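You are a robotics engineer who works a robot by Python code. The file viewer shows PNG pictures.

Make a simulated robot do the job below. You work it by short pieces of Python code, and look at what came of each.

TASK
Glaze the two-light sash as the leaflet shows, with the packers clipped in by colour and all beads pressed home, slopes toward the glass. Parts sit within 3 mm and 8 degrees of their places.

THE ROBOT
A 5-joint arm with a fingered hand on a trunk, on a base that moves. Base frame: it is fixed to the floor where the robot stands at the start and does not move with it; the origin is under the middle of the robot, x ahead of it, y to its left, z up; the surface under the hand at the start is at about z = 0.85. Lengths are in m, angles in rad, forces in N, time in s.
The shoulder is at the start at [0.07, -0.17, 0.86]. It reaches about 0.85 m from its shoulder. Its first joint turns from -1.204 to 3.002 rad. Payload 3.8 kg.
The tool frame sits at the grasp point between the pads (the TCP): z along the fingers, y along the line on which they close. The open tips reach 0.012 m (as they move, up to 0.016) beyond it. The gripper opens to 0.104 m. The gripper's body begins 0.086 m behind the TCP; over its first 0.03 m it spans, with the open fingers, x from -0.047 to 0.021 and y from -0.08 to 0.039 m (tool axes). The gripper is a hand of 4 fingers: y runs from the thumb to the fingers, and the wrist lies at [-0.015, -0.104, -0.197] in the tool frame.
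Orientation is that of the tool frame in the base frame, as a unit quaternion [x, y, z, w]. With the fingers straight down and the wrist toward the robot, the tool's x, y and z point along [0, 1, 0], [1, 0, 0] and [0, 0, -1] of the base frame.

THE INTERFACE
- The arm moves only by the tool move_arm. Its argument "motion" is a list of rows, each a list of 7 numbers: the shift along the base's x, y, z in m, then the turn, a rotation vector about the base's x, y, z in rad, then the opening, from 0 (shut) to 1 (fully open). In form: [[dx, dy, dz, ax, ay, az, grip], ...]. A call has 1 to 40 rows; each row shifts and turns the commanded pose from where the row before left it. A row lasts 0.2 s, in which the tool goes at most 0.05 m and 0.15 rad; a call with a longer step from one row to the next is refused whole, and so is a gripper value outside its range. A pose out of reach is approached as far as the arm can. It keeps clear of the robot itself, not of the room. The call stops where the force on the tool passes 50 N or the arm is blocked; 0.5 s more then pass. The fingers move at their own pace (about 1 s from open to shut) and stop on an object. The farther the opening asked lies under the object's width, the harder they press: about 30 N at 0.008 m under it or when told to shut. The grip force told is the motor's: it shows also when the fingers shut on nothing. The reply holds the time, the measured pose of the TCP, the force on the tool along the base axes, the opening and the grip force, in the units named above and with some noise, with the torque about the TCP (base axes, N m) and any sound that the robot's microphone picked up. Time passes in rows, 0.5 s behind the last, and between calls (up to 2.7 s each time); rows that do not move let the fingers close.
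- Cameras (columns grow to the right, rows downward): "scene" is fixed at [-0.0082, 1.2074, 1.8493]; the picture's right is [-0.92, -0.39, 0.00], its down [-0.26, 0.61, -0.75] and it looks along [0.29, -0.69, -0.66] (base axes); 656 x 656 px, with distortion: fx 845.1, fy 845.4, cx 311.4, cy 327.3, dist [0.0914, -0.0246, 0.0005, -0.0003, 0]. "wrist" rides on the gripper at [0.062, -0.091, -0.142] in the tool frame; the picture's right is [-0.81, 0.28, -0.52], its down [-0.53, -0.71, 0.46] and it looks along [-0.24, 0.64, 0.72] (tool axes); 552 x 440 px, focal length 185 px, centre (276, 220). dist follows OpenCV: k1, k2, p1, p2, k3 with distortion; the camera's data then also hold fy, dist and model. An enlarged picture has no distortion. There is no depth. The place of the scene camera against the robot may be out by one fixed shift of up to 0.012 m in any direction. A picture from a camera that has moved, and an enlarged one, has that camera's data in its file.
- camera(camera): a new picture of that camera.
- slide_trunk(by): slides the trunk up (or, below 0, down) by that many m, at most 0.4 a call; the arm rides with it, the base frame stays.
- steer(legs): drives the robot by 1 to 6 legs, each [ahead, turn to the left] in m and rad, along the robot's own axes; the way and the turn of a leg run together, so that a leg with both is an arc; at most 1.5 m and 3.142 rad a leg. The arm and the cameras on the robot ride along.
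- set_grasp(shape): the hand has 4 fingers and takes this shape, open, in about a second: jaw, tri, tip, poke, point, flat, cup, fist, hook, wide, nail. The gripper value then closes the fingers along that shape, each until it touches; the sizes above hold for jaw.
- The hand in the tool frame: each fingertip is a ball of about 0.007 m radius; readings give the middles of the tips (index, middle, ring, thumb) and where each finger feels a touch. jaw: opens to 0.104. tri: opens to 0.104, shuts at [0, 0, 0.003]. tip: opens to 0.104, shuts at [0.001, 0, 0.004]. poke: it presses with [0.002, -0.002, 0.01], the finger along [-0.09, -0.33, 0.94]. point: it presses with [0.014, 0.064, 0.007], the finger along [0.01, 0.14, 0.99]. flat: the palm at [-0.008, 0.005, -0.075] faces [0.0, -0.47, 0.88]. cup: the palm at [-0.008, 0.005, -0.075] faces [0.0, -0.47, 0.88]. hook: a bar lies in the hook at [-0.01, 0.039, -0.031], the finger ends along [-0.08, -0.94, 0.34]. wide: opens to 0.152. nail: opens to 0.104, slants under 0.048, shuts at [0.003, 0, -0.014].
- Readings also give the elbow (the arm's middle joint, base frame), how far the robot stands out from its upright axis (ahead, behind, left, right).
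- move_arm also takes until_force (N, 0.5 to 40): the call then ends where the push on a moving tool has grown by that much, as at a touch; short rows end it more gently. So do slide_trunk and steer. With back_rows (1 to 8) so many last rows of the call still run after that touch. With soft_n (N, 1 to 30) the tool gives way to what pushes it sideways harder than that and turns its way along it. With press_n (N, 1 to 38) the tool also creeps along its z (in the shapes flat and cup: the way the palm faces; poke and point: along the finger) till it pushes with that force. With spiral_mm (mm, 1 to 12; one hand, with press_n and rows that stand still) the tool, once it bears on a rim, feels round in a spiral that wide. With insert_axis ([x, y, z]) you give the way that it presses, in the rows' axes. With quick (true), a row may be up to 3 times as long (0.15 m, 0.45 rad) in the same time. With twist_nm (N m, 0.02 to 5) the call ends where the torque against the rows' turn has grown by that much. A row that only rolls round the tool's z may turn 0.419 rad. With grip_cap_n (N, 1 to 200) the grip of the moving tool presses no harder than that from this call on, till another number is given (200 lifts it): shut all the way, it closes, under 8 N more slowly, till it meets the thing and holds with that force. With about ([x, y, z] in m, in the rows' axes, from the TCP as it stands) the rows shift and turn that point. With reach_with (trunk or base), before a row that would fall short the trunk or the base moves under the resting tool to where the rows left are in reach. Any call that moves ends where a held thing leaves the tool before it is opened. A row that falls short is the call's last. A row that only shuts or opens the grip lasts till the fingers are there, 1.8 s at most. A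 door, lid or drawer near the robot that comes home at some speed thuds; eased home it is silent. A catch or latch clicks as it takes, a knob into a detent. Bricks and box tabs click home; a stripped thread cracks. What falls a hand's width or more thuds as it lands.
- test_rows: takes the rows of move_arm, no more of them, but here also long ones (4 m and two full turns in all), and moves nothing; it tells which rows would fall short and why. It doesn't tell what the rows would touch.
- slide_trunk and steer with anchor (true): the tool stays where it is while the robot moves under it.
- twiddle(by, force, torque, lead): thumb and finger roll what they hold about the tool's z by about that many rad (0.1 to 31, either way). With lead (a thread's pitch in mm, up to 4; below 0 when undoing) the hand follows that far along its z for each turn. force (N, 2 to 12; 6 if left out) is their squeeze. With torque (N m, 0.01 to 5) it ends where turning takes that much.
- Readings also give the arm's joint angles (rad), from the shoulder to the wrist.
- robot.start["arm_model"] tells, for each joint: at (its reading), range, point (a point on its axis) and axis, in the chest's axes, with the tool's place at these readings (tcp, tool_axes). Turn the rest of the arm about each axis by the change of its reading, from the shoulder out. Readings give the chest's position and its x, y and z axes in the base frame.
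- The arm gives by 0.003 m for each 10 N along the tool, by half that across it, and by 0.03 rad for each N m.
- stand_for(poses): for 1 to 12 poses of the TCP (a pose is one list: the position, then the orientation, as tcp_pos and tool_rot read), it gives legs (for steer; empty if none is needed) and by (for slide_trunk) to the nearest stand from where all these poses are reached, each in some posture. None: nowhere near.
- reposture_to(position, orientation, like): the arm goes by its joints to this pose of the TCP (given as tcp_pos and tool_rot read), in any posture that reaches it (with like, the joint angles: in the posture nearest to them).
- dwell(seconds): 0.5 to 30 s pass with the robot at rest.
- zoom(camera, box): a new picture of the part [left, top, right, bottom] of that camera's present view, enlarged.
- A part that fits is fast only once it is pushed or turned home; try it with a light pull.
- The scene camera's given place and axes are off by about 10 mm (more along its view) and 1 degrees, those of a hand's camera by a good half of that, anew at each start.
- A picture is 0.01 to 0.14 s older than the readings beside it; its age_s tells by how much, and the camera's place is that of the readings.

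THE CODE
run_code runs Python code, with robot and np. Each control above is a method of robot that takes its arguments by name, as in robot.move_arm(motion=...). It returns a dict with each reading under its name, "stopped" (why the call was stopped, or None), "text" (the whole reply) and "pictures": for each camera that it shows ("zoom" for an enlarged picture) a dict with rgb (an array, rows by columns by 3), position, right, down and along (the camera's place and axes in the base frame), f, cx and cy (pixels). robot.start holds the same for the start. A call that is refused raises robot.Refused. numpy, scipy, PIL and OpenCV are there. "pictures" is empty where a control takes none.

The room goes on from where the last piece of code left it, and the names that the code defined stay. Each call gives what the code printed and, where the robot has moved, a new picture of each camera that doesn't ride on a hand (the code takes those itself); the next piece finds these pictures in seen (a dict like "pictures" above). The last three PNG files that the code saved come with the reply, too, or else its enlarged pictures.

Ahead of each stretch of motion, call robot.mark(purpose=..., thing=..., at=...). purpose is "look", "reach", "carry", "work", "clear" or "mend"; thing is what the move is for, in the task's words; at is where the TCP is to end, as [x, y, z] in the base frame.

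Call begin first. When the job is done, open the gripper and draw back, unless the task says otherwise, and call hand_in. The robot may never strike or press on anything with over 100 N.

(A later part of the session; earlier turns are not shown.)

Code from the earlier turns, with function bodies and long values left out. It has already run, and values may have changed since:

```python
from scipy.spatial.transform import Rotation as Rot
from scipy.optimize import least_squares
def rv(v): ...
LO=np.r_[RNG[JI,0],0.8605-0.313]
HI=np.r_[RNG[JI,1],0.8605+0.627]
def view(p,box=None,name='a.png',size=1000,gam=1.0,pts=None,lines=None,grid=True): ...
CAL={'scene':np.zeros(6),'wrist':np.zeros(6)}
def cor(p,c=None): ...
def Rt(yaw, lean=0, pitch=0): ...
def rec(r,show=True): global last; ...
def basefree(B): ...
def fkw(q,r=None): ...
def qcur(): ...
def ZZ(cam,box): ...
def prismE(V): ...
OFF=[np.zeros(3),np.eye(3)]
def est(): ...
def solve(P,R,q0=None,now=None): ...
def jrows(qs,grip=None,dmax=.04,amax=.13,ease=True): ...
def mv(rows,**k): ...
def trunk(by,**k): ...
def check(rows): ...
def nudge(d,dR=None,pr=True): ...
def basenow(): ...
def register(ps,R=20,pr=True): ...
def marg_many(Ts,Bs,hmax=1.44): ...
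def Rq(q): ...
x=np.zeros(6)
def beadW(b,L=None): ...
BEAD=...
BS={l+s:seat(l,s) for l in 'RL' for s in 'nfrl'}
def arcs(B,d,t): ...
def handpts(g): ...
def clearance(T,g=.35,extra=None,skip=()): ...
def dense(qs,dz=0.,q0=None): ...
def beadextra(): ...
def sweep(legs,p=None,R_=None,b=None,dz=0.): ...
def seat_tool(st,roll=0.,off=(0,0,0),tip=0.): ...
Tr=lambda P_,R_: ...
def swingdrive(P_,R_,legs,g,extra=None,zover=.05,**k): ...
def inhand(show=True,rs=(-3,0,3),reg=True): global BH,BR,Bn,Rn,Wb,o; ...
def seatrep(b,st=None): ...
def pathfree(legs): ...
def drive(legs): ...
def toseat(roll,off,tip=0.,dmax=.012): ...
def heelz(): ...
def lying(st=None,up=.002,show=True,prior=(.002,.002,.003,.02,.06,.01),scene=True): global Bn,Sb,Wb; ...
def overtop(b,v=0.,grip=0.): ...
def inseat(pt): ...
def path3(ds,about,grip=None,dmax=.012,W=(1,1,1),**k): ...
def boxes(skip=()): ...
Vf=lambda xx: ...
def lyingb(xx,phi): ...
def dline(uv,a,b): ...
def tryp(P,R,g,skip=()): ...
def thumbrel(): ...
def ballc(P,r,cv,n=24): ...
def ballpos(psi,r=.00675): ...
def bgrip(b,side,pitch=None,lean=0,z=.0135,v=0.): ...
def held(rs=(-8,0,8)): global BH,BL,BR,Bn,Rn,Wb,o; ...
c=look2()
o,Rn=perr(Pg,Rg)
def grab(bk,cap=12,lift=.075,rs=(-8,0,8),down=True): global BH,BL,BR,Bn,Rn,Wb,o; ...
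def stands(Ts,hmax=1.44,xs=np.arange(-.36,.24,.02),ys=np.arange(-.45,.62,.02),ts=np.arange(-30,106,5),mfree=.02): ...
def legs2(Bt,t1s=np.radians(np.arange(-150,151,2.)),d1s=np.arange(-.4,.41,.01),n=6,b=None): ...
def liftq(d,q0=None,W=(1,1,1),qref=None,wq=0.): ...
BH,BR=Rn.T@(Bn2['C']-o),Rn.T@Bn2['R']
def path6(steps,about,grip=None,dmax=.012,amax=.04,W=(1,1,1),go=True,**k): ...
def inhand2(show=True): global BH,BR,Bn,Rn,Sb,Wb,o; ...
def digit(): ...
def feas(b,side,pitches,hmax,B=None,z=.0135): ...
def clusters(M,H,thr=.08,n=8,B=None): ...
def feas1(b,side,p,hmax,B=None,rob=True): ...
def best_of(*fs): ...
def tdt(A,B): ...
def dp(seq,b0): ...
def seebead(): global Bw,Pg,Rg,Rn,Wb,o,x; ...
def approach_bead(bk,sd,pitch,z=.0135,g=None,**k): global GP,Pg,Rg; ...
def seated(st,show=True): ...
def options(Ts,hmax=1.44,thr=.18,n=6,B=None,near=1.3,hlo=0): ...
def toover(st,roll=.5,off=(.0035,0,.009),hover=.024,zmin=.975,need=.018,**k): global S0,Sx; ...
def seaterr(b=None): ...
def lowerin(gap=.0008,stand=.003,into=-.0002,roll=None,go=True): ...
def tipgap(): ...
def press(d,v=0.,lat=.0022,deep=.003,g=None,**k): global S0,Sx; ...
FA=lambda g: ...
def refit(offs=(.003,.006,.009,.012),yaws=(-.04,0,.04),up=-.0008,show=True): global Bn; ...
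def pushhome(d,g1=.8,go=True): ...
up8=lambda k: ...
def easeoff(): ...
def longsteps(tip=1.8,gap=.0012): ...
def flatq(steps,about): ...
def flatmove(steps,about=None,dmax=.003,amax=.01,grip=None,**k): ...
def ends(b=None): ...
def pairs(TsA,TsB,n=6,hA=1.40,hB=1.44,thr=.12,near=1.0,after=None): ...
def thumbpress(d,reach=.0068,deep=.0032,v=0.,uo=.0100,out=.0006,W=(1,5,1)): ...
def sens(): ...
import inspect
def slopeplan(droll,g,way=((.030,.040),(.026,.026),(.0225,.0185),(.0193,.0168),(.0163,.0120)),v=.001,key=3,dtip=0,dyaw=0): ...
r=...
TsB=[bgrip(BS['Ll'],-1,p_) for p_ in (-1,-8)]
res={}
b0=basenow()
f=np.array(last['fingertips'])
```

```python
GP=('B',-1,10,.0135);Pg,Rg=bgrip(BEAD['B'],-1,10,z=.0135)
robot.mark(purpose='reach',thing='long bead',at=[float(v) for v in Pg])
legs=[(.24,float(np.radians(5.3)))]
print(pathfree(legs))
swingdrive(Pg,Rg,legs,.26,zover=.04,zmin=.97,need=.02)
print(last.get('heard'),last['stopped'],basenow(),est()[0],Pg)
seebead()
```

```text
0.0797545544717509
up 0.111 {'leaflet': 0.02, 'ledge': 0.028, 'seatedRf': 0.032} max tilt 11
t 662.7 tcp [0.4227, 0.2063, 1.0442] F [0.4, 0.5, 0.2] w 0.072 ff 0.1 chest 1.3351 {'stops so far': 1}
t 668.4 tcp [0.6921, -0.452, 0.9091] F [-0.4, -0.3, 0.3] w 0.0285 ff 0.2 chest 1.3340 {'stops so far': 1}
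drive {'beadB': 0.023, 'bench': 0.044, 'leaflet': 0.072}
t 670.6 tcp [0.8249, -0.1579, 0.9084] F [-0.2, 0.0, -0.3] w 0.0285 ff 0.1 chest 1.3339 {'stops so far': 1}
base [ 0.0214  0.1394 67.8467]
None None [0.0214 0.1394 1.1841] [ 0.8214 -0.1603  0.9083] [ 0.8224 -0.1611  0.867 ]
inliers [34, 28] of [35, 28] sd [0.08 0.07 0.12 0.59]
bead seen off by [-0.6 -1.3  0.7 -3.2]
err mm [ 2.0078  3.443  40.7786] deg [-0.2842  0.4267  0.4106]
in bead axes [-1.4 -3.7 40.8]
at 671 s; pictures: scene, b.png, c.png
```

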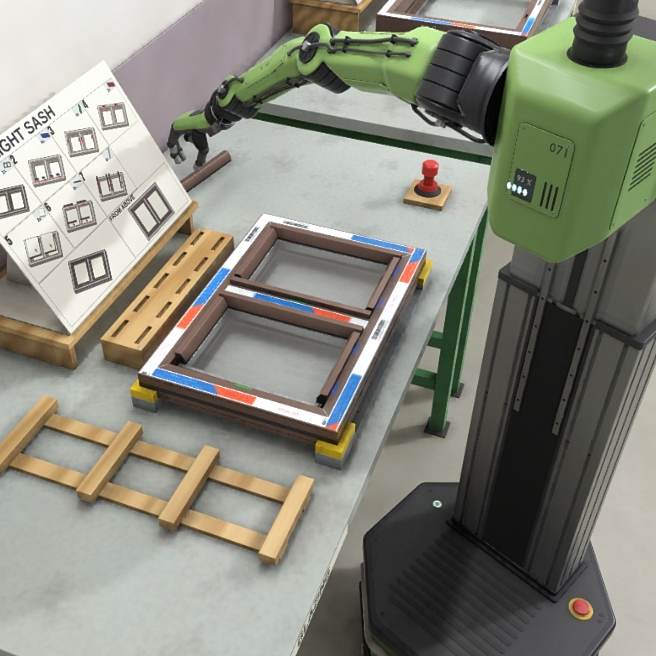

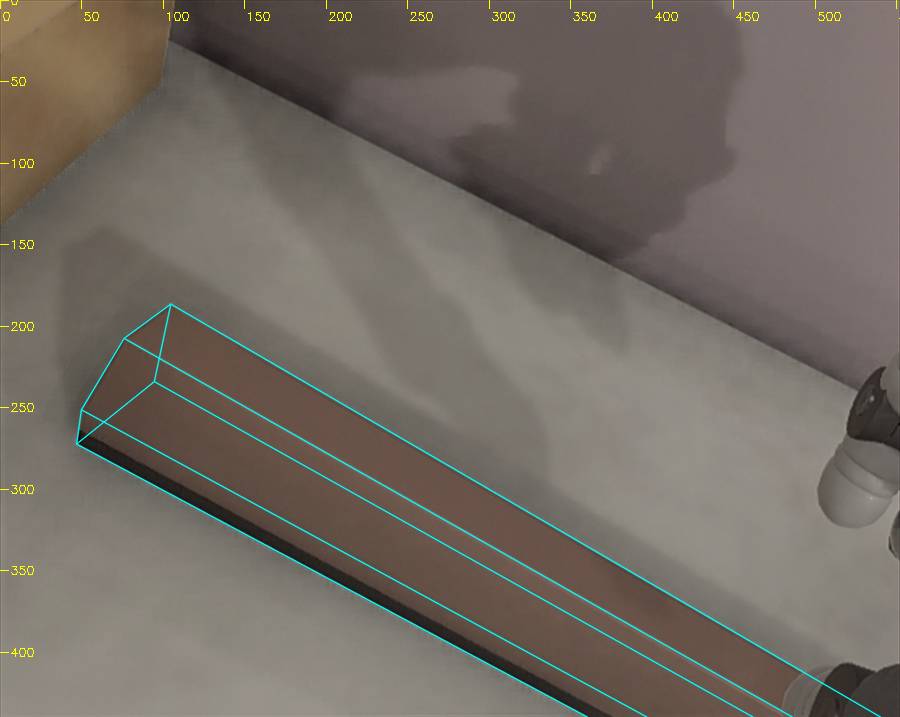

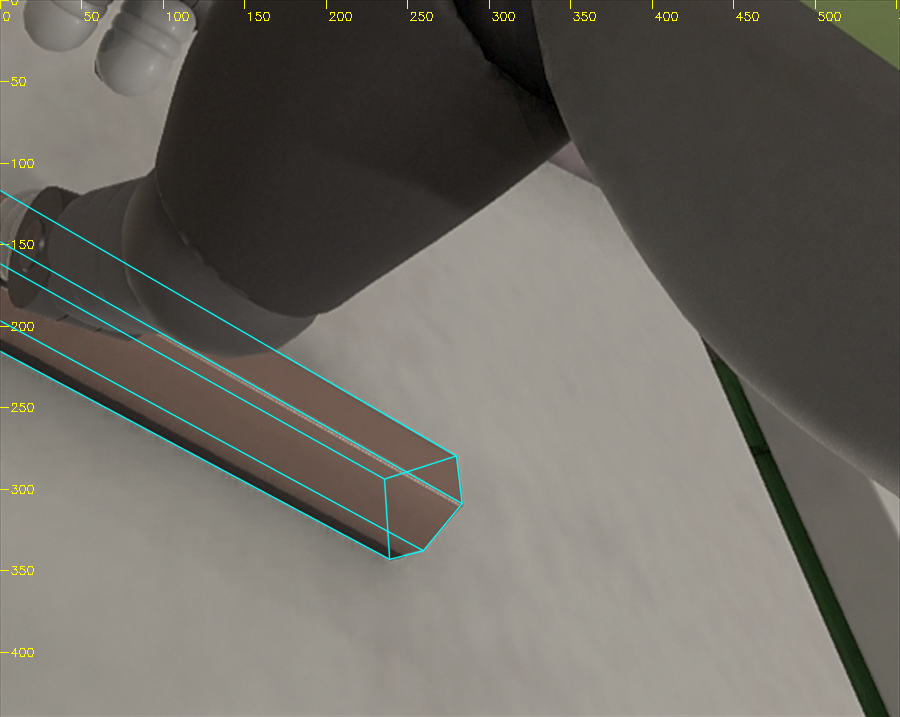

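```python
nudge((Pg-o)[:2]);seebead()
SEATK='Ll';SIDE=-1
e=BEAD['B']['R'].T@(o-Pg);assert abs(e[0])<.002 and abs(e[1])<.0025,e
grab('B',lift=.11)
print(last['stopped'],last.get('heard'),last['gripper_width'],last['finger_force'],last.get('touch'))
```

```text
t 671.2 tcp [0.8226, -0.1617, 0.9078] F [-0.7, -0.3, -0.3] w 0.0285 ff 0.0 chest 1.3338 {'stops so far': 1}
inliers [36, 28] of [37, 28] sd [0.08 0.07 0.11 0.59]
bead seen off by [-0.5 -1.7  1.5 -4.3]
err mm [ 0.2436 -0.3195 39.5156] deg [-0.1561  0.3447  0.4818]
in bead axes [-0.3  0.3 39.5]
t 672.2 tcp [0.8237, -0.1621, 0.8674] F [-0.1, 0.1, -0.2] w 0.0285 ff 0.2 chest 1.2934 {'stops so far': 1}
height error mm -1.0 None
t 673.7 tcp [0.8233, -0.162, 0.8671] F [-0.4, 0.4, 1.0] w 0.0149 ff 12.5 chest 1.2935 {'mean force': [-0.06, -0.03, 0.62], 'touch': [[0.0094, 0.0083, 0.0026], [-0.0105, 0.0082, 0.0019], None, [0.0004, -0.0095, 0.0054]], 'stops so far': 1}
[[0.0092, 0.0128, 0.0043], [-0.0091, 0.0136, 0.0034], [-0.0255, -0.0067, -0.0611], [0.0007, -0.0145, 0.0015]]
BH at the pinch [-1.1  6.5 17.1]
t 675.6 tcp [0.8238, -0.1627, 0.9755] F [0.2, -0.3, 0.2] w 0.0134 ff 12.2 chest 1.4033 {'touch': [[0.0096, 0.0073, 0.003], [-0.0095, 0.0076, 0.0028], None, [0.0005, -0.0088, 0.0058]], 'stops so far': 1}
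[[0.0088, 0.012, 0.0036], [-0.0087, 0.0123, 0.0035], [-0.0255, -0.0033, -0.0661], [-0.0004, -0.0135, 0.0018]]
score 87 of 114 (next [87, 86, 86, 86]) moved mm [ 1.2 -1.5 -1.8] deg (tip, roll, yaw) [ 1.7 16.1  1.3] sd [0.25 0.53 0.31 0.32 0.38 0.21]
BH [ 0.2  9.  16.6] BR [1.5 6.3 1. ] tips in bead frame [[-4.5, -8.2, 12.8], [-4.5, 9.3, 12.4], [20.8, 0.7, 17.2]]
None None 0.0134 12.2 [[0.0096, 0.0073, 0.003], [-0.0095, 0.0076, 0.0028], None, [0.0005, -0.0088, 0.0058]]
at 676 s; pictures: scene, b.png, c.png
```

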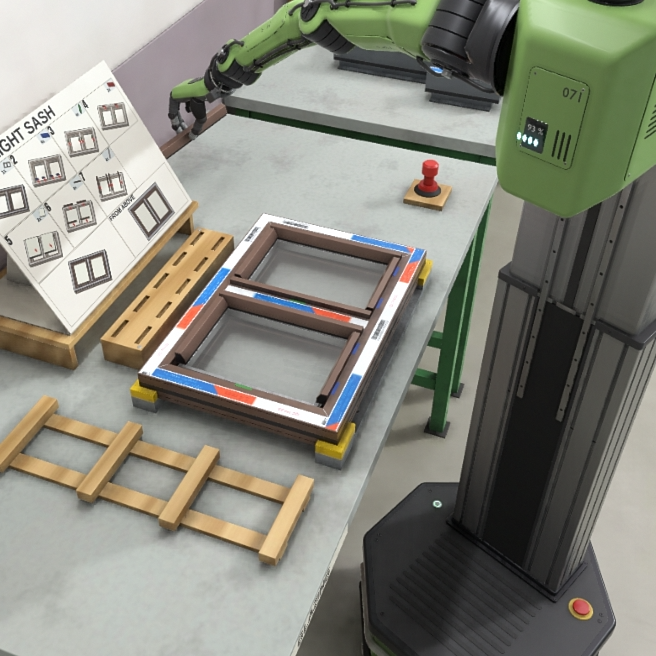

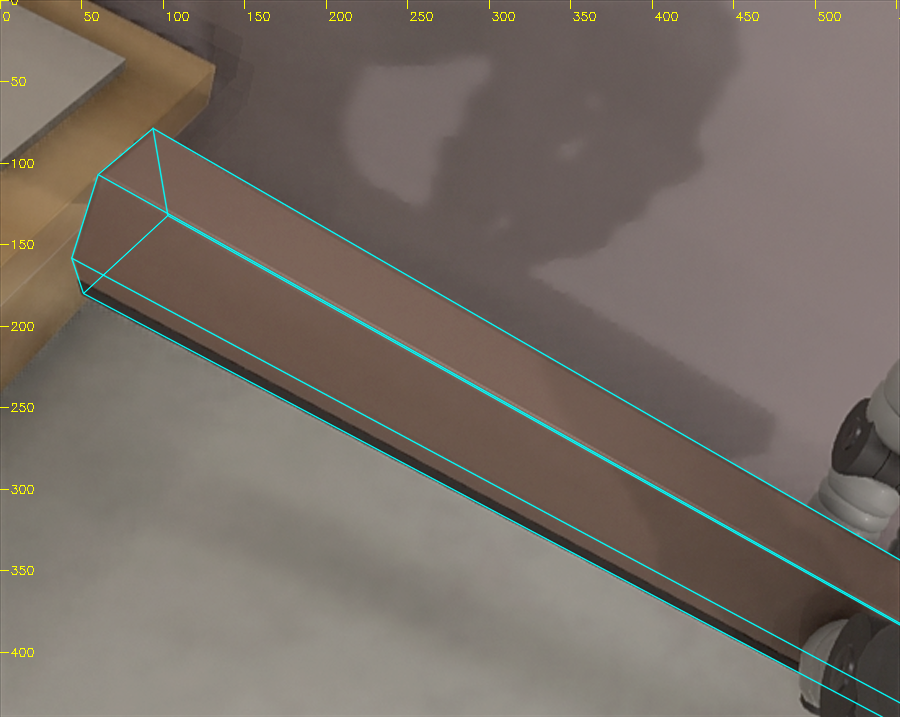

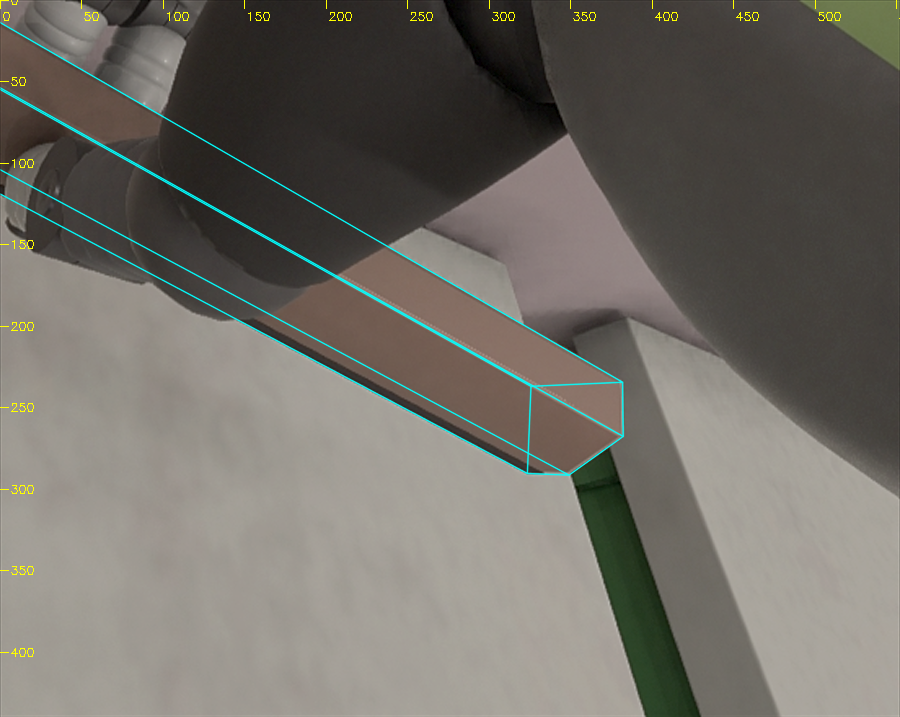

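```python
def plan2(q1,ctrl,zmin,n=16,wo=.2,lag=1.):
    q0=qcur();(p0,R0),(p1,R1)=fkw(q0),fkw(q1);dv=Rot.from_matrix(R1@R0.T).as_rotvec();U=np.linspace(0,1,n+1)[1:-1];c_=np.array(ctrl)
    def f(x_):
        Q=np.vstack([q0,x_.reshape(-1,5),q1]);r=[(np.diff(Q,2,axis=0)*.25).ravel(),(np.diff(Q,axis=0)*.03).ravel()]
        for u,q in zip(U,Q[1:-1]):
            p,Rr=fkw(q);Pt=(1-u)**2*p0[:2]+2*u*(1-u)*c_+u*u*p1[:2];zt=min(zmin,p0[2]+u*.25,p1[2]+(1-u)*.25)
            r+=[(p[:2]-Pt)*.4,[min(p[2]-zt,0)*4],wo*.1*Rot.from_matrix(Rr@(rv(dv*u**lag)@R0).T).as_rotvec()]
        return np.concatenate(r)
    x0=np.clip(q0+(q1-q0)*U[:,None],LO[:5]+.021,HI[:5]-.021)
    s=least_squares(f,x0.ravel(),bounds=(np.tile(LO[:5]+.02,n-1),np.tile(HI[:5]-.02,n-1)),max_nfev=40);return list(np.vstack([s.x.reshape(-1,5),q1]))
Sx,S0=BS['Ll']['R'],BS['Ll']['C']
P_,R_=seat_tool('Ll',-.5,(-.003,0,.016));q1,dh=solve(P_,R_);print(np.round(np.degrees(q1)),dh,P_)
for ctrl in ((.5,-.15),(.42,-.15),(.45,-.05)):
    qs=plan2(q1,ctrl,1.0);T=dense(qs);print(ctrl,clearance(T,.15,beadextra()),clearance(T[8:],.15,beadextra()),'tilt',max(np.degrees(np.arccos(-t[1][2,2])) for t in T))
    print(np.round([np.r_[fkw(q)[0],np.degrees(np.arctan2(fkw(q)[1][1,1],fkw(q)[1][0,1]))/1000] for q in qs[::2]],3).tolist())
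```

```text
[-52. 130. 127. -21. 112.] -0.11735229150599444 [0.4198 0.4088 0.9392]
(0.5, -0.15) {'sash': -0.03, 'seatedLf': -0.016, 'seatedRl': -0.016} {'sash': -0.03, 'seatedLf': -0.016, 'seatedRl': -0.016} tilt 54.32828172614719
[[0.821, -0.164, 0.992, -0.004], [0.79, -0.153, 0.999, 0.007], [0.743, -0.104, 0.999, 0.021], [0.682, -0.002, 0.998, 0.041], [0.591, 0.114, 0.999, 0.061], [0.502, 0.211, 0.999, 0.075], [0.444, 0.295, 0.999, 0.084], [0.425, 0.371, 1.021, 0.088]]
(0.42, -0.15) {'sash': -0.04, 'seatedRf': -0.022, 'seatedRl': -0.02} {'sash': -0.04, 'seatedRf': -0.022, 'seatedRl': -0.02} tilt 64.15472757047084
[[0.808, -0.163, 0.992, -0.002], [0.735, -0.148, 1.0, 0.012], [0.651, -0.102, 0.998, 0.029], [0.58, -0.024, 0.999, 0.048], [0.518, 0.067, 0.999, 0.063], [0.467, 0.168, 1.0, 0.075], [0.428, 0.272, 0.999, 0.084], [0.419, 0.365, 1.02, 0.089]]
(0.45, -0.05) {'sash': -0.033, 'seatedRf': -0.018, 'seatedLr': -0.017} {'sash': -0.033, 'seatedRf': -0.018, 'seatedLr': -0.017} tilt 56.37119543041248
[[0.805, -0.149, 0.992, 0.002], [0.721, -0.112, 1.0, 0.024], [0.633, -0.061, 1.0, 0.044], [0.57, 0.002, 1.0, 0.06], [0.523, 0.078, 1.0, 0.071], [0.483, 0.173, 1.001, 0.082], [0.445, 0.275, 1.0, 0.089], [0.425, 0.369, 1.021, 0.091]]
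at 676 s; pictures: none, as the robot has not moved
```

```python
b0=basenow();ch=last['chest position'][2]
pts=[(.82,-.16),(.74,-.16),(.66,-.14),(.60,-.08),(.58,0),(.58,.1),(.58,.2),(.56,.3),(.5,.38),(.5,0),(.5,.1),(.5,.2),(.45,.3),(.42,.41)]
yaws=np.arange(-20,111,15)
print('yaw',yaws)
for p in pts:
    row=[]
    for y_ in yaws:
        best=None
        Ts=[(np.array([p[0],p[1],1.]),Rt(y_,0,pt)) for pt in (0,)]
        m,h,q=marg_many(Ts,np.array([b0]),hmax=3)
        row.append('%5.2f'%(1+ch-h[0,0]) if m[0,0]>0 else '  -  ')
    print(p,' '.join(row))
```

```text
yaw [-20  -5  10  25  40  55  70  85 100]
(0.82, -0.16)   -     -     -     -     -     -     -     -     -  
(0.74, -0.16)   -    0.90  0.91  0.95   -     -     -     -     -  
(0.66, -0.14)  0.83   -    0.80  0.83  0.87  0.91  0.97   -     -  
(0.6, -0.08)   -     -     -     -     -    0.81  0.85  0.89   -  
(0.58, 0)  0.85   -     -     -     -    0.78  0.82  0.86  0.89
(0.58, 0.1)  0.81  0.87   -     -     -    0.81  0.84  0.86  0.89
(0.58, 0.2)  0.84  0.84   -    0.89  0.87  0.87  0.89  0.90  0.92
(0.56, 0.3)  0.94  0.92  0.88   -    0.97  0.96  0.95  0.95  0.96
(0.5, 0.38)   -     -    1.04  0.94   -    1.02  1.02  1.02  1.02
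(0.5, 0)   -     -     -     -     -     -     -    0.82   -  
(0.5, 0.1)  0.89   -     -     -     -     -    0.81  0.84  0.86
(0.5, 0.2)  0.92  0.93   -     -     -    0.84  0.86  0.88  0.90
(0.45, 0.3)   -     -    1.03  0.98  0.91  1.00  0.97  0.96  0.96
(0.42, 0.41)   -     -     -     -     -    1.03  1.07  1.07  1.07
at 676 s; pictures: none, as the robot has not moved
```

```python
def plan3(q1,up,marg=.03,n=16,wt=.6,wr=.08,init=None):
    q0=qcur();U=np.linspace(0,1,n+1)[1:-1];H=np.vstack([handpts(.15),beadextra()]);BX=[b for b in boxes() if b[0] in ('sash','pstand','ledge','leaflet','lifter','wall','bench')]
    BX=[(b[0],np.array(b[1])+([0,0,.005] if b[0]=='sash' else 0),b[2],np.array(b[3])+([0,0,.005] if b[0]=='sash' else 0)) for b in BX]
    def f(x_):
        Q=np.vstack([q0,x_.reshape(-1,5),q1]);r=[(np.diff(Q,2,axis=0)*.3).ravel(),(np.diff(Q,axis=0)*.03).ravel()];Ps=[]
        for q in Q:
            p,Rr=fkw(q);Ps.append(p);W=p+[0,0,up]+H[:,:3]@Rr.T;Rb=Rr@BR;c_=[]
            for n_,C,Rm,hs in BX:
                dd=np.abs((W-C)@Rm)-hs;dd=np.linalg.norm(np.clip(dd,0,None),axis=-1)+np.minimum(dd.max(-1),0)-H[:,3];c_.append(6*max(marg+(.01 if n_=='leaflet' else 0)-dd.min(),0))
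            r+=[c_,[wt*.2*Rb[2,1],wr*.2*np.arctan2(Rb[2,0],Rb[2,2])]]
        r+=[(np.diff(Ps,2,axis=0)*1.).ravel(),(np.diff(Ps,axis=0)*.2).ravel()]
        return np.concatenate(r)
    x0=np.clip(q0+(q1-q0)*U[:,None] if init is None else np.array(init[:-1]),LO[:5]+.051,HI[:5]-.051)
    s=least_squares(f,x0.ravel(),bounds=(np.tile(LO[:5]+.05,n-1),np.tile(HI[:5]-.05,n-1)),max_nfev=35);return list(np.vstack([s.x.reshape(-1,5),q1])),s.cost
import time;t0=time.time();qs0=qs;PL={}
for up in (.04,.08):
    qs,c_=plan3(q1,up,init=qs0);PL[up]=qs;T=dense(qs,up);print(up,round(c_,4),clearance(T,.15,beadextra()),round(time.time()-t0))
    for q in qs[1::2]:
        p,Rr=fkw(q);Rb=Rr@BR;print(np.round(p+[0,0,up],3),'yaw %.0f tip %.0f roll %.0f'%(np.degrees(np.arctan2(Rr[1,1],Rr[0,1])),np.degrees(np.arcsin(Rb[2,1])),np.degrees(np.arctan2(Rb[2,0],Rb[2,2]))),np.round(np.degrees(q)))
```

```text
0.04 0.0104 {'ledge': 0.023, 'leaflet': 0.024, 'seatedRr': 0.031} 25
[ 0.736 -0.179  0.99 ] yaw 21 tip 6 roll -1 [-57.  65.  25.  37. 102.]
[ 0.664 -0.158  0.98 ] yaw 55 tip 0 roll 3 [-60.  63.  26.  58.  74.]
[ 0.613 -0.102  0.978] yaw 85 tip -3 roll -6 [-62.  63.  34.  71.  51.]
[ 0.581 -0.004  0.978] yaw 106 tip -1 roll -18 [-63.  68.  48.  74.  38.]
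[0.562 0.121 0.981] yaw 118 tip -0 roll -20 [-63.  78.  68.  61.  38.]
[0.533 0.246 0.997] yaw 119 tip -3 roll -13 [-61.  93.  88.  38.  52.]
[0.485 0.346 1.035] yaw 109 tip -4 roll -2 [-57. 110. 107.   9.  78.]
[0.423 0.411 1.097] yaw 90 tip -0 roll 0 [-52. 130. 127. -21. 112.]
0.08 0.0102 {'leaflet': 0.023, 'ledge': 0.026, 'seatedRr': 0.031} 59
[ 0.735 -0.179  1.019] yaw 16 tip 5 roll -1 [-57.  64.  27.  32. 106.]
[ 0.665 -0.164  0.999] yaw 45 tip 1 roll 4 [-59.  61.  29.  49.  81.]
[ 0.618 -0.121  0.987] yaw 71 tip -1 roll -1 [-61.  61.  36.  58.  59.]
[ 0.588 -0.04   0.979] yaw 91 tip -2 roll -8 [-63.  64.  49.  59.  45.]
[0.568 0.083 0.982] yaw 104 tip -1 roll -12 [-63.  72.  68.  49.  44.]
[0.541 0.215 1.008] yaw 108 tip -3 roll -8 [-62.  88.  88.  29.  55.]
[0.49 0.33 1.06] yaw 103 tip -4 roll -1 [-59. 107. 108.   4.  80.]
[0.423 0.411 1.137] yaw 90 tip -0 roll 0 [-52. 130. 127. -21. 112.]
at 676 s; pictures: none, as the robot has not moved
```

```python
qs=PL[.04];T=dense(qs,.04);print(clearance(T[6:],.15,beadextra()))
rows,path=jrows(qs,grip=0.,dmax=.035,amax=.11);check(rows);print(len(rows))
robot.mark(purpose='carry',thing='long bead',at=[float(v) for v in seat_tool('Ll',0,(0,0,.008))[0]])
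r=trunk(.04);assert r['stopped'] is None
r=mv(rows);print(r['stopped'],r.get('heard'));assert r['stopped'] is None
print(heelz());r=trunk(.031-heelz()-.001);print(r['stopped'],r['fingertips'])
d=inhand2();print('sens',np.round(sens(),2),'tipgap',tipgap())
```

```text
{'ledge': 0.023, 'leaflet': 0.029, 'seatedRr': 0.031}
Traceback (most recent call last):
  File "code317", line 3, in <module>
    rows,path=jrows(qs,grip=0.,dmax=.035,amax=.11);check(rows);print(len(rows))
                                                   ~~~~~^^^^^^
  File "code47", line 14, in check
    t=robot.test_rows(motion=rows)['text'].split('\n')[0]
      ~~~~~~~~~~~~~~~^^^^^^^^^^^^^
Refused: the rows must be a list of 1 to 40 entries
at 676 s; pictures: none, as the robot has not moved
```

```python
for dm,am in ((.038,.12),(.04,.125),(.04,.13),(.042,.132)):
    rows,path=jrows(qs,grip=0.,dmax=dm,amax=am);print(len(rows),max(np.linalg.norm(r_[:3]) for r_ in rows),max(np.linalg.norm(r_[3:6]) for r_ in rows))
    if len(rows)<=40: break
check(rows)
robot.mark(purpose='carry',thing='long bead',at=[float(v) for v in seat_tool('Ll',0,(0,0,.008))[0]])
r=trunk(.04);assert r['stopped'] is None
r=mv(rows);print(r['stopped'],r.get('heard'));assert r['stopped'] is None
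print(heelz());r=trunk(.031-heelz()-.001);print(r['stopped'],r['fingertips'])
d=inhand2();print('sens',np.round(sens(),2),'tipgap',tipgap())
```

```text
39 0.03664738945289051 0.11820562873164252
t 676.7 tcp [0.8228, -0.1607, 1.0161] F [-0.7, -0.7, -0.4] w 0.0129 ff 11.7 chest 1.4458 {'touch': [[0.0083, 0.0066, 0.0041], [-0.008, 0.0081, 0.0042], None, [0.0001, -0.0082, 0.0045]], 'stops so far': 1}
t 685.0 tcp [0.4185, 0.4103, 1.0971] F [-0.3, 0.3, -0.9] w 0.0124 ff 12.2 chest 1.4418 {'touch': [[0.0075, 0.0051, 0.004], [-0.0078, 0.0071, 0.0044], None, [0.0003, -0.0079, 0.0043]], 'stops so far': 1}
None None
0.17395572761788825
t 687.1 tcp [0.4191, 0.4106, 0.9536] F [0.0, -0.7, -0.8] w 0.0117 ff 12.1 chest 1.2997 {'touch': [[0.0087, 0.0073, 0.0037], [-0.008, 0.0058, 0.0034], None, [-0.0004, -0.008, 0.0056]], 'stops so far': 1}
None [[0.0079, 0.0114, 0.0027], [-0.0075, 0.0111, 0.0033], [-0.0255, -0.0033, -0.0661], [0.0013, -0.0125, 0.0032]]
reg pts 4 lines 34 rms 0.63 off mm [-2.0597  0.3872  0.9396] mrad [-0.1284 -0.9306  3.706 ]
score 121 of 204 (next [88, 85, 84, 83]) moved mm [ 0.1  0.1 -0.7] deg (tip, roll, yaw) [-1.9  2.3 -1.8] sd [0.06 0.1  0.08 0.06 0.32 0.04]
bead at: off wall -5.2, along -2.4, up 29.7 mm; tip, roll, yaw [-1.9  1.8 -1.5] heel ends (off wall, up) [[-8.4, 33.9], [-2.0, 25.4]]
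sens [-0.83 -0.48  0.22  2.3   0.27] tipgap 0.022148982783410487
at 687 s; pictures: scene, b.png, c.png, a.png
```

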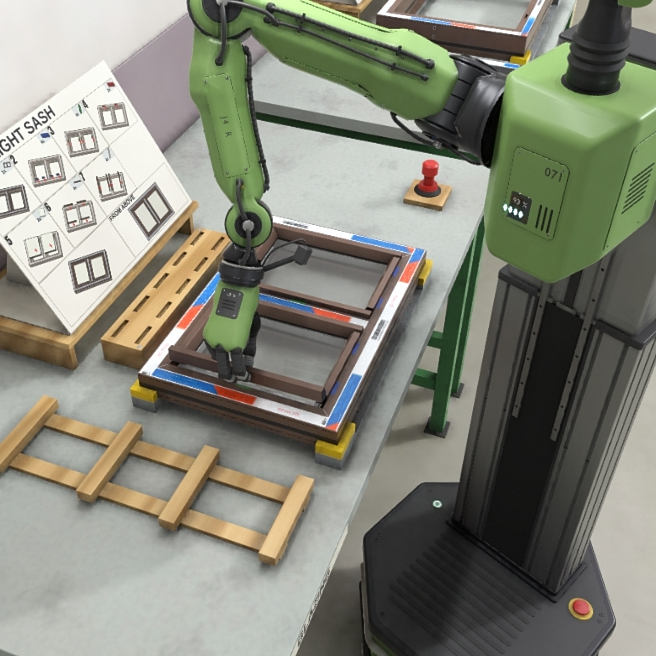

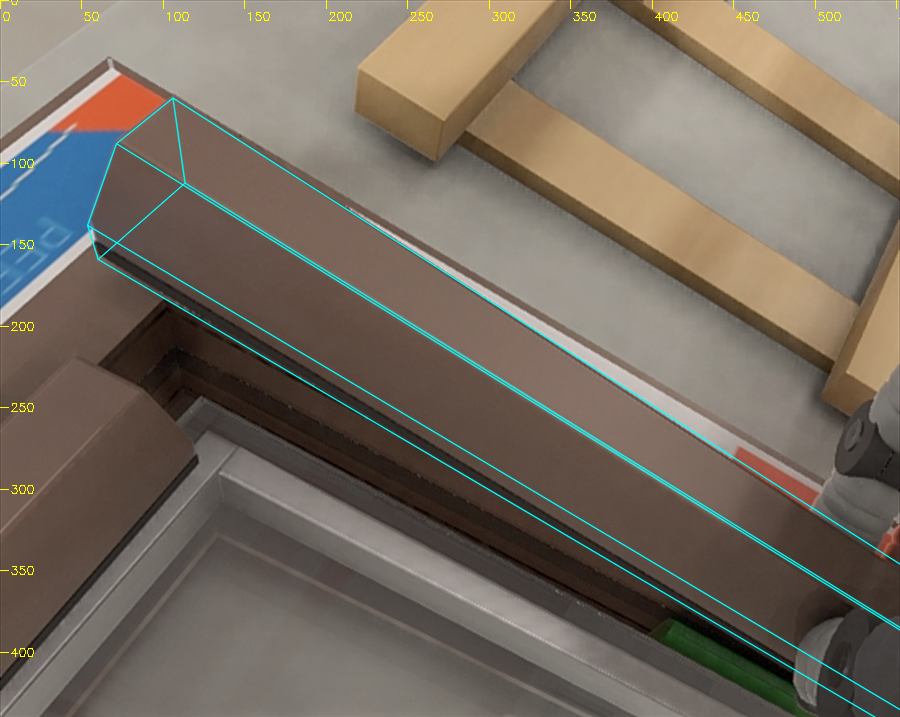

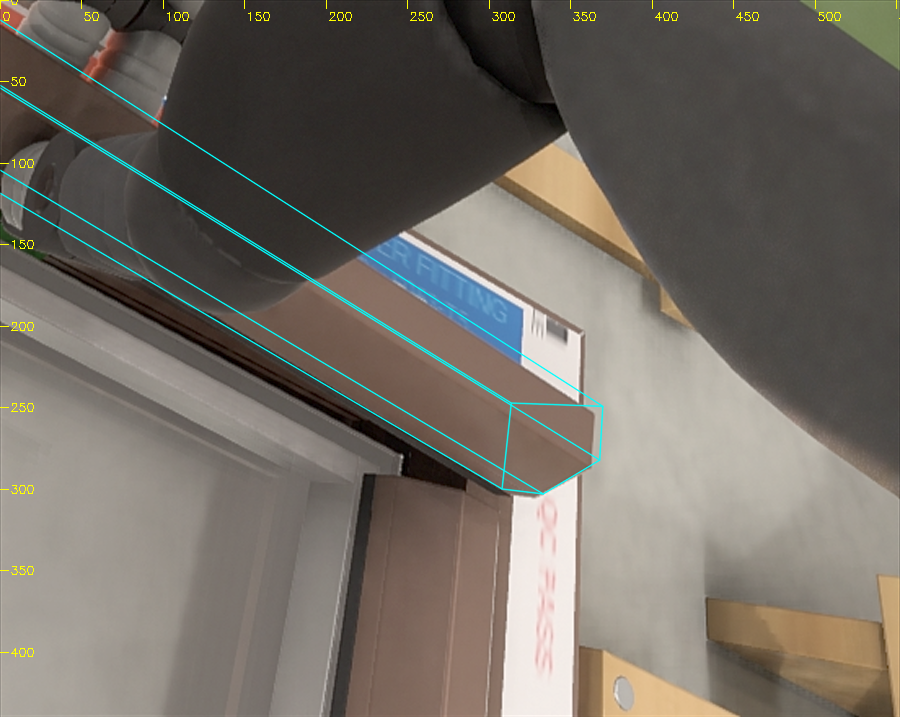

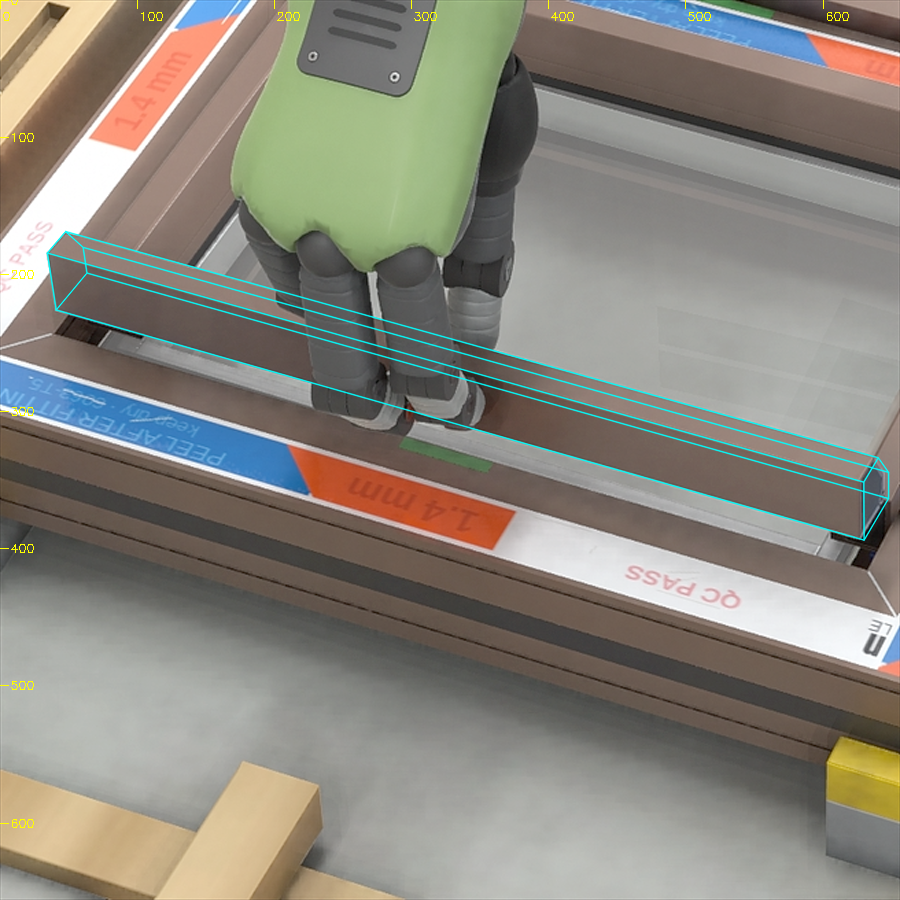

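```python
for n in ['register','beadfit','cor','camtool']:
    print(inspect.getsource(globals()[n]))
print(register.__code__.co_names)
full=ZZ('wrist',[0,0,552,440]);view(cor(full,CAL['wrist']+x),name='a.png',gam=.7,lines=[e for k in ('Lf','Ln','Lr') for e in prismE(beadW(BS[k]))])
print(x,OFF)
```

```text
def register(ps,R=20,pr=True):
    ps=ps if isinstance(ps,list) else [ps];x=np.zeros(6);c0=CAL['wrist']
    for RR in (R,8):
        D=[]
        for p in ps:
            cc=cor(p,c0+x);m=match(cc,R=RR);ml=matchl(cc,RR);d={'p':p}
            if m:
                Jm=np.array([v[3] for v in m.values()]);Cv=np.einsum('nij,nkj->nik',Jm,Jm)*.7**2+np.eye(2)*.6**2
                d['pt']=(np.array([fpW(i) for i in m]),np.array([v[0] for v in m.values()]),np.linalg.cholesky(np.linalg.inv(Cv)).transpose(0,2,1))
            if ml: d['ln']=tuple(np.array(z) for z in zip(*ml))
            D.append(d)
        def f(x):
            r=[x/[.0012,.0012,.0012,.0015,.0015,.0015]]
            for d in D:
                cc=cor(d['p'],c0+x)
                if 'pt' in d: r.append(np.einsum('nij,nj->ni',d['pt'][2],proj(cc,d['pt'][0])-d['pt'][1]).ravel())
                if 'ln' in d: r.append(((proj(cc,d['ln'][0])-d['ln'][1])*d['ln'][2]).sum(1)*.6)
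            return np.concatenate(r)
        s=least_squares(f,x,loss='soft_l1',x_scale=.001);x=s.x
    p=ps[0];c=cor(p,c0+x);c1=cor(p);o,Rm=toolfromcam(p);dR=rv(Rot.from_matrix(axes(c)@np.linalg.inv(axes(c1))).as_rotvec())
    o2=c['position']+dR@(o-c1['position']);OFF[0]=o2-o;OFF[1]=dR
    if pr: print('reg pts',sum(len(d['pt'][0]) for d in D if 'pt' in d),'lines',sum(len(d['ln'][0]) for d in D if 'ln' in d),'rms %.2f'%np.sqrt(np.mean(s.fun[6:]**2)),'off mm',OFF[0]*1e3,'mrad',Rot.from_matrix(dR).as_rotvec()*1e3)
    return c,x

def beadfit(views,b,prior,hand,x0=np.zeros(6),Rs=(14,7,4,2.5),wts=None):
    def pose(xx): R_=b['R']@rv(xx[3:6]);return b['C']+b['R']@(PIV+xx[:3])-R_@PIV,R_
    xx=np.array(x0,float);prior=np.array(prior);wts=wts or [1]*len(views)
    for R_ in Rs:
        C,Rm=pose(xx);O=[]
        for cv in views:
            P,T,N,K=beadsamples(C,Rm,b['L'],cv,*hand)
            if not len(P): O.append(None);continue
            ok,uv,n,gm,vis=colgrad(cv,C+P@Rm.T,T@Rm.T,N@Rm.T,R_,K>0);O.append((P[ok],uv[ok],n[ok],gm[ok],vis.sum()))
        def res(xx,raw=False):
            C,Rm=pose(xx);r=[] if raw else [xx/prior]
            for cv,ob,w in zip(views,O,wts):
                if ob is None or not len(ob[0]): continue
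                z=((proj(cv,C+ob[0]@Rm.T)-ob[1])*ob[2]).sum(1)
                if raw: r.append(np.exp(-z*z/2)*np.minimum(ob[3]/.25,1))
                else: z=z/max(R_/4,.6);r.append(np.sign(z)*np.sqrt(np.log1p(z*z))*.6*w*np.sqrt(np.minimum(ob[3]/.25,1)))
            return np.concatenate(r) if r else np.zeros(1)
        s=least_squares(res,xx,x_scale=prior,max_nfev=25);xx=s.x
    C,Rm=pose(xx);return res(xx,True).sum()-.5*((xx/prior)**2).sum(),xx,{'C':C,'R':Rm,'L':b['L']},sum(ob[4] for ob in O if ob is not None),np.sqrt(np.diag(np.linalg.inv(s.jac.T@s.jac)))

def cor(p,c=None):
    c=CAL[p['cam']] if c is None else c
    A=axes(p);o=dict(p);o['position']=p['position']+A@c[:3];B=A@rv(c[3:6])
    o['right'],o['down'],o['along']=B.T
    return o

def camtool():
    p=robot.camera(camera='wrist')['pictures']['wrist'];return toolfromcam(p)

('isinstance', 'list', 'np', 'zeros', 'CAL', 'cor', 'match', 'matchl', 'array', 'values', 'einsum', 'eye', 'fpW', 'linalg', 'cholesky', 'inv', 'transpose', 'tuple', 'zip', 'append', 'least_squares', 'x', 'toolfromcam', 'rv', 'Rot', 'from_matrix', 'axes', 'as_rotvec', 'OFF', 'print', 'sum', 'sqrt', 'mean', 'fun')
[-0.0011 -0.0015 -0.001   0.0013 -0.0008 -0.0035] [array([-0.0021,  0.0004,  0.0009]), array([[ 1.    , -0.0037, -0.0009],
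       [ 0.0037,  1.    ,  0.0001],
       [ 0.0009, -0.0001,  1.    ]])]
at 687 s; pictures: a.png
```

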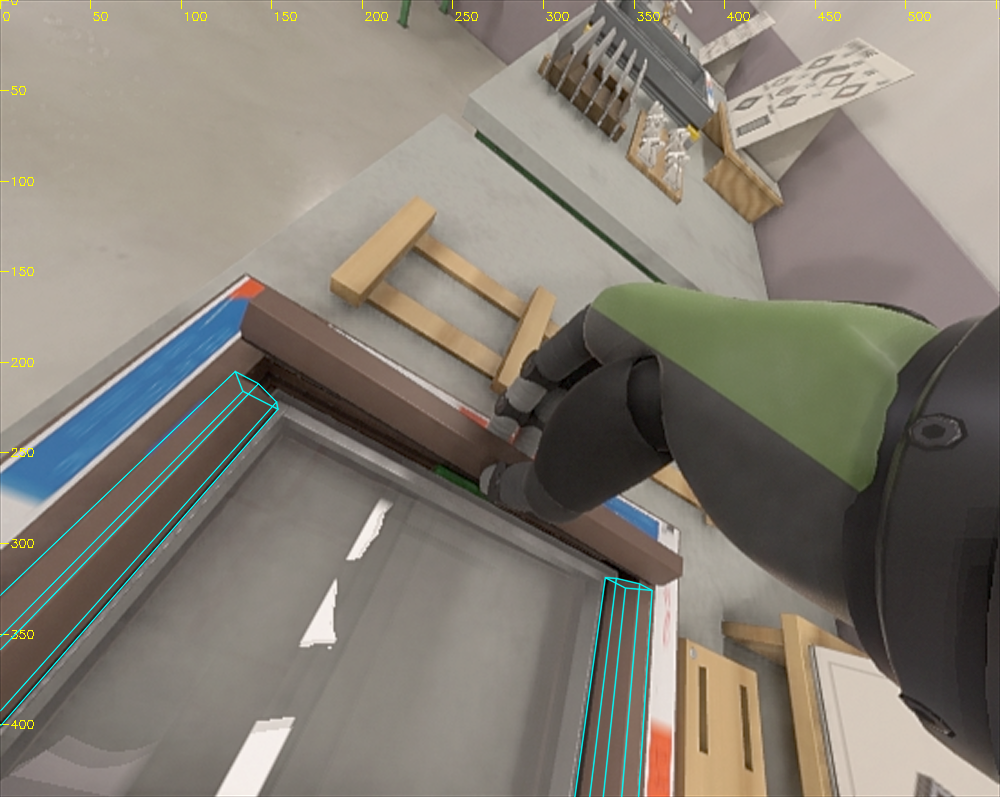

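```python
src=inspect.getsource(register).replace('def register(ps,R=20,pr=True):','def register2(ps,R=20,pr=True,x0=None,pri=(.003,.004)):').replace('x=np.zeros(6);c0','x=np.zeros(6) if x0 is None else x0;c0').replace('for RR in (R,8):','for RR in (R,12,8,6):').replace('x/[.0012,.0012,.0012,.0015,.0015,.0015]','x/np.repeat(pri,3)')
exec(src)
def look3(x0=None):
    global c,x,o,Rn,PS3
    PS3=[ZZ('wrist',b_) for b_ in ([130,220,406,440],[0,140,200,300],[0,220,276,440],[260,260,420,388],[280,312,440,440],[90,135,250,263])];c,x=register2(PS3,20,x0=x0);o,Rn=est();return c
x_old=x.copy();look3(x_old);print(x)
SL=[e for k in ('Lf','Ln') for e in prismE(beadW(BS[k]))]
view(cor(PS3[5],CAL['wrist']+x),name='a.png',gam=.6,lines=SL,size=900);view(cor(PS3[3],CAL['wrist']+x),name='b.png',gam=.6,lines=SL,size=900)
```

```text
reg pts 9 lines 64 rms 0.47 off mm [-1.9213  0.0495  1.3248] mrad [4.1878 0.7218 5.8062]
[-0.001  -0.0005 -0.0017  0.0064 -0.0006 -0.0033]
at 687 s; pictures: a.png, b.png
```

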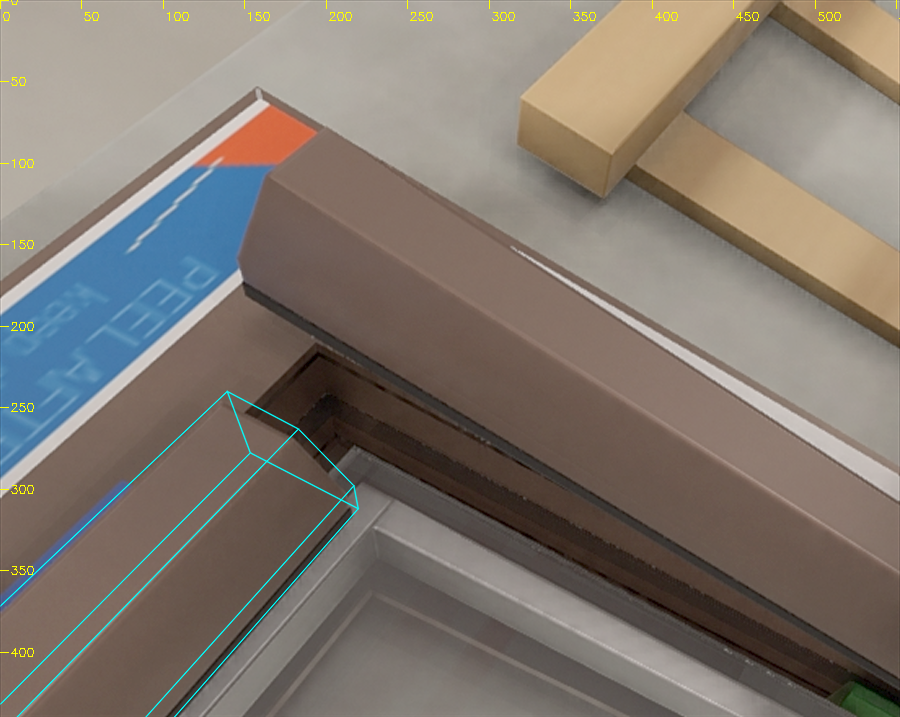

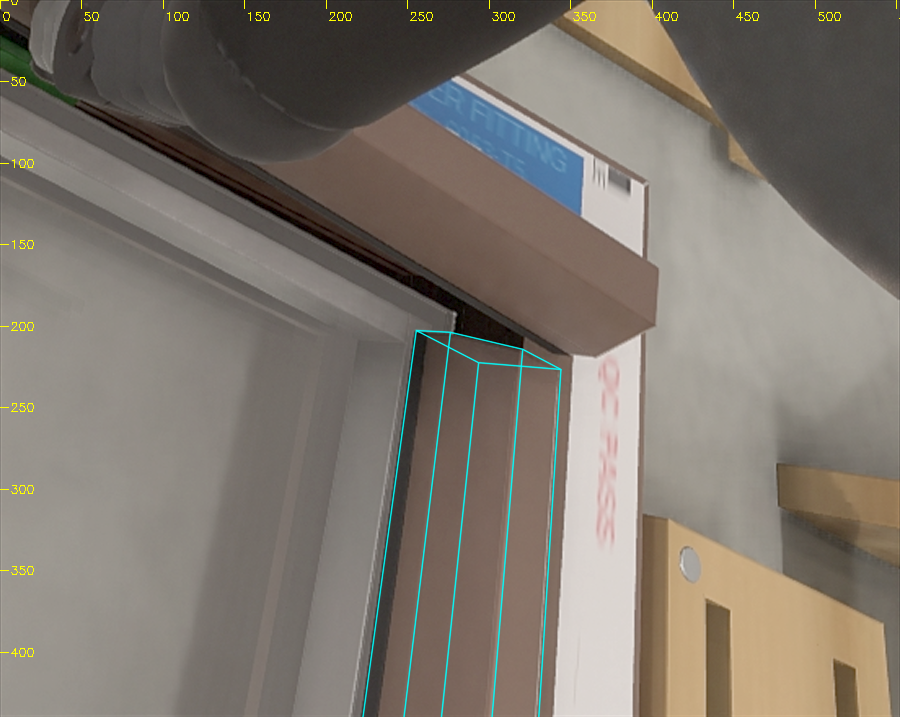

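```python
sb=[b for b in boxes() if b[0]=='sash'][0];print(sb)
for k in ('Ll','Ln','Lf','Lr'): print(k,np.round(BS[k]['C'],5),BS[k]['L'])
print('near wall v',(Sx.T@(BS['Ln']['C']-S0)),'far',(Sx.T@(BS['Lf']['C']-S0)))
vn=(Sx.T@(BS['Ln']['C']-S0))[1];vf=(Sx.T@(BS['Lf']['C']-S0))[1]
W_=lambda u,v,w:S0+Sx@np.array([u,v,w])
RIM=[(W_(0,vn,.0124),W_(0,vf,.0124)),(W_(0,vn,.0124),W_(.1,vn,.0124)),(W_(0,vf,.0124),W_(.1,vf,.0124))]
hs=np.array(sb[3]);cs=[np.array(sb[1])+np.array(sb[2])@(hs*[a,b,1]) for a,b in ((-1,-1),(-1,1),(1,1),(1,-1))];RIM+=[(cs[i],cs[(i+1)%4]) for i in range(4)]
ZA=ZZ('wrist',[100,143,192,235]);ZB=ZZ('wrist',[305,270,397,362])
view(cor(ZA,CAL['wrist']+x),name='a.png',gam=.6,lines=SL+RIM,size=1000);view(cor(ZB,CAL['wrist']+x),name='b.png',gam=.6,lines=SL+RIM,size=1000);print(ZA['rgb'].shape)
```

```text
('sash', array([0.4223, 0.2085, 0.8841]), array([[ 0.9999, -0.015 ,  0.    ],
       [ 0.015 ,  0.9999,  0.    ],
       [ 0.    ,  0.    ,  1.    ]]), [0.16925, 0.24430000000000002, 0.034])
Ll [0.4192 0.4128 0.9057] 0.2571
Ln [0.2914 0.3162 0.9057] 0.1515
Lf [0.5498 0.3201 0.9057] 0.1515
Lr [0.422  0.2236 0.9057] 0.2571
near wall v [ 0.0946 -0.1292  0.    ] far [0.0946 0.1293 0.    ]
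(440, 552, 3)
at 687 s; pictures: a.png, b.png
```

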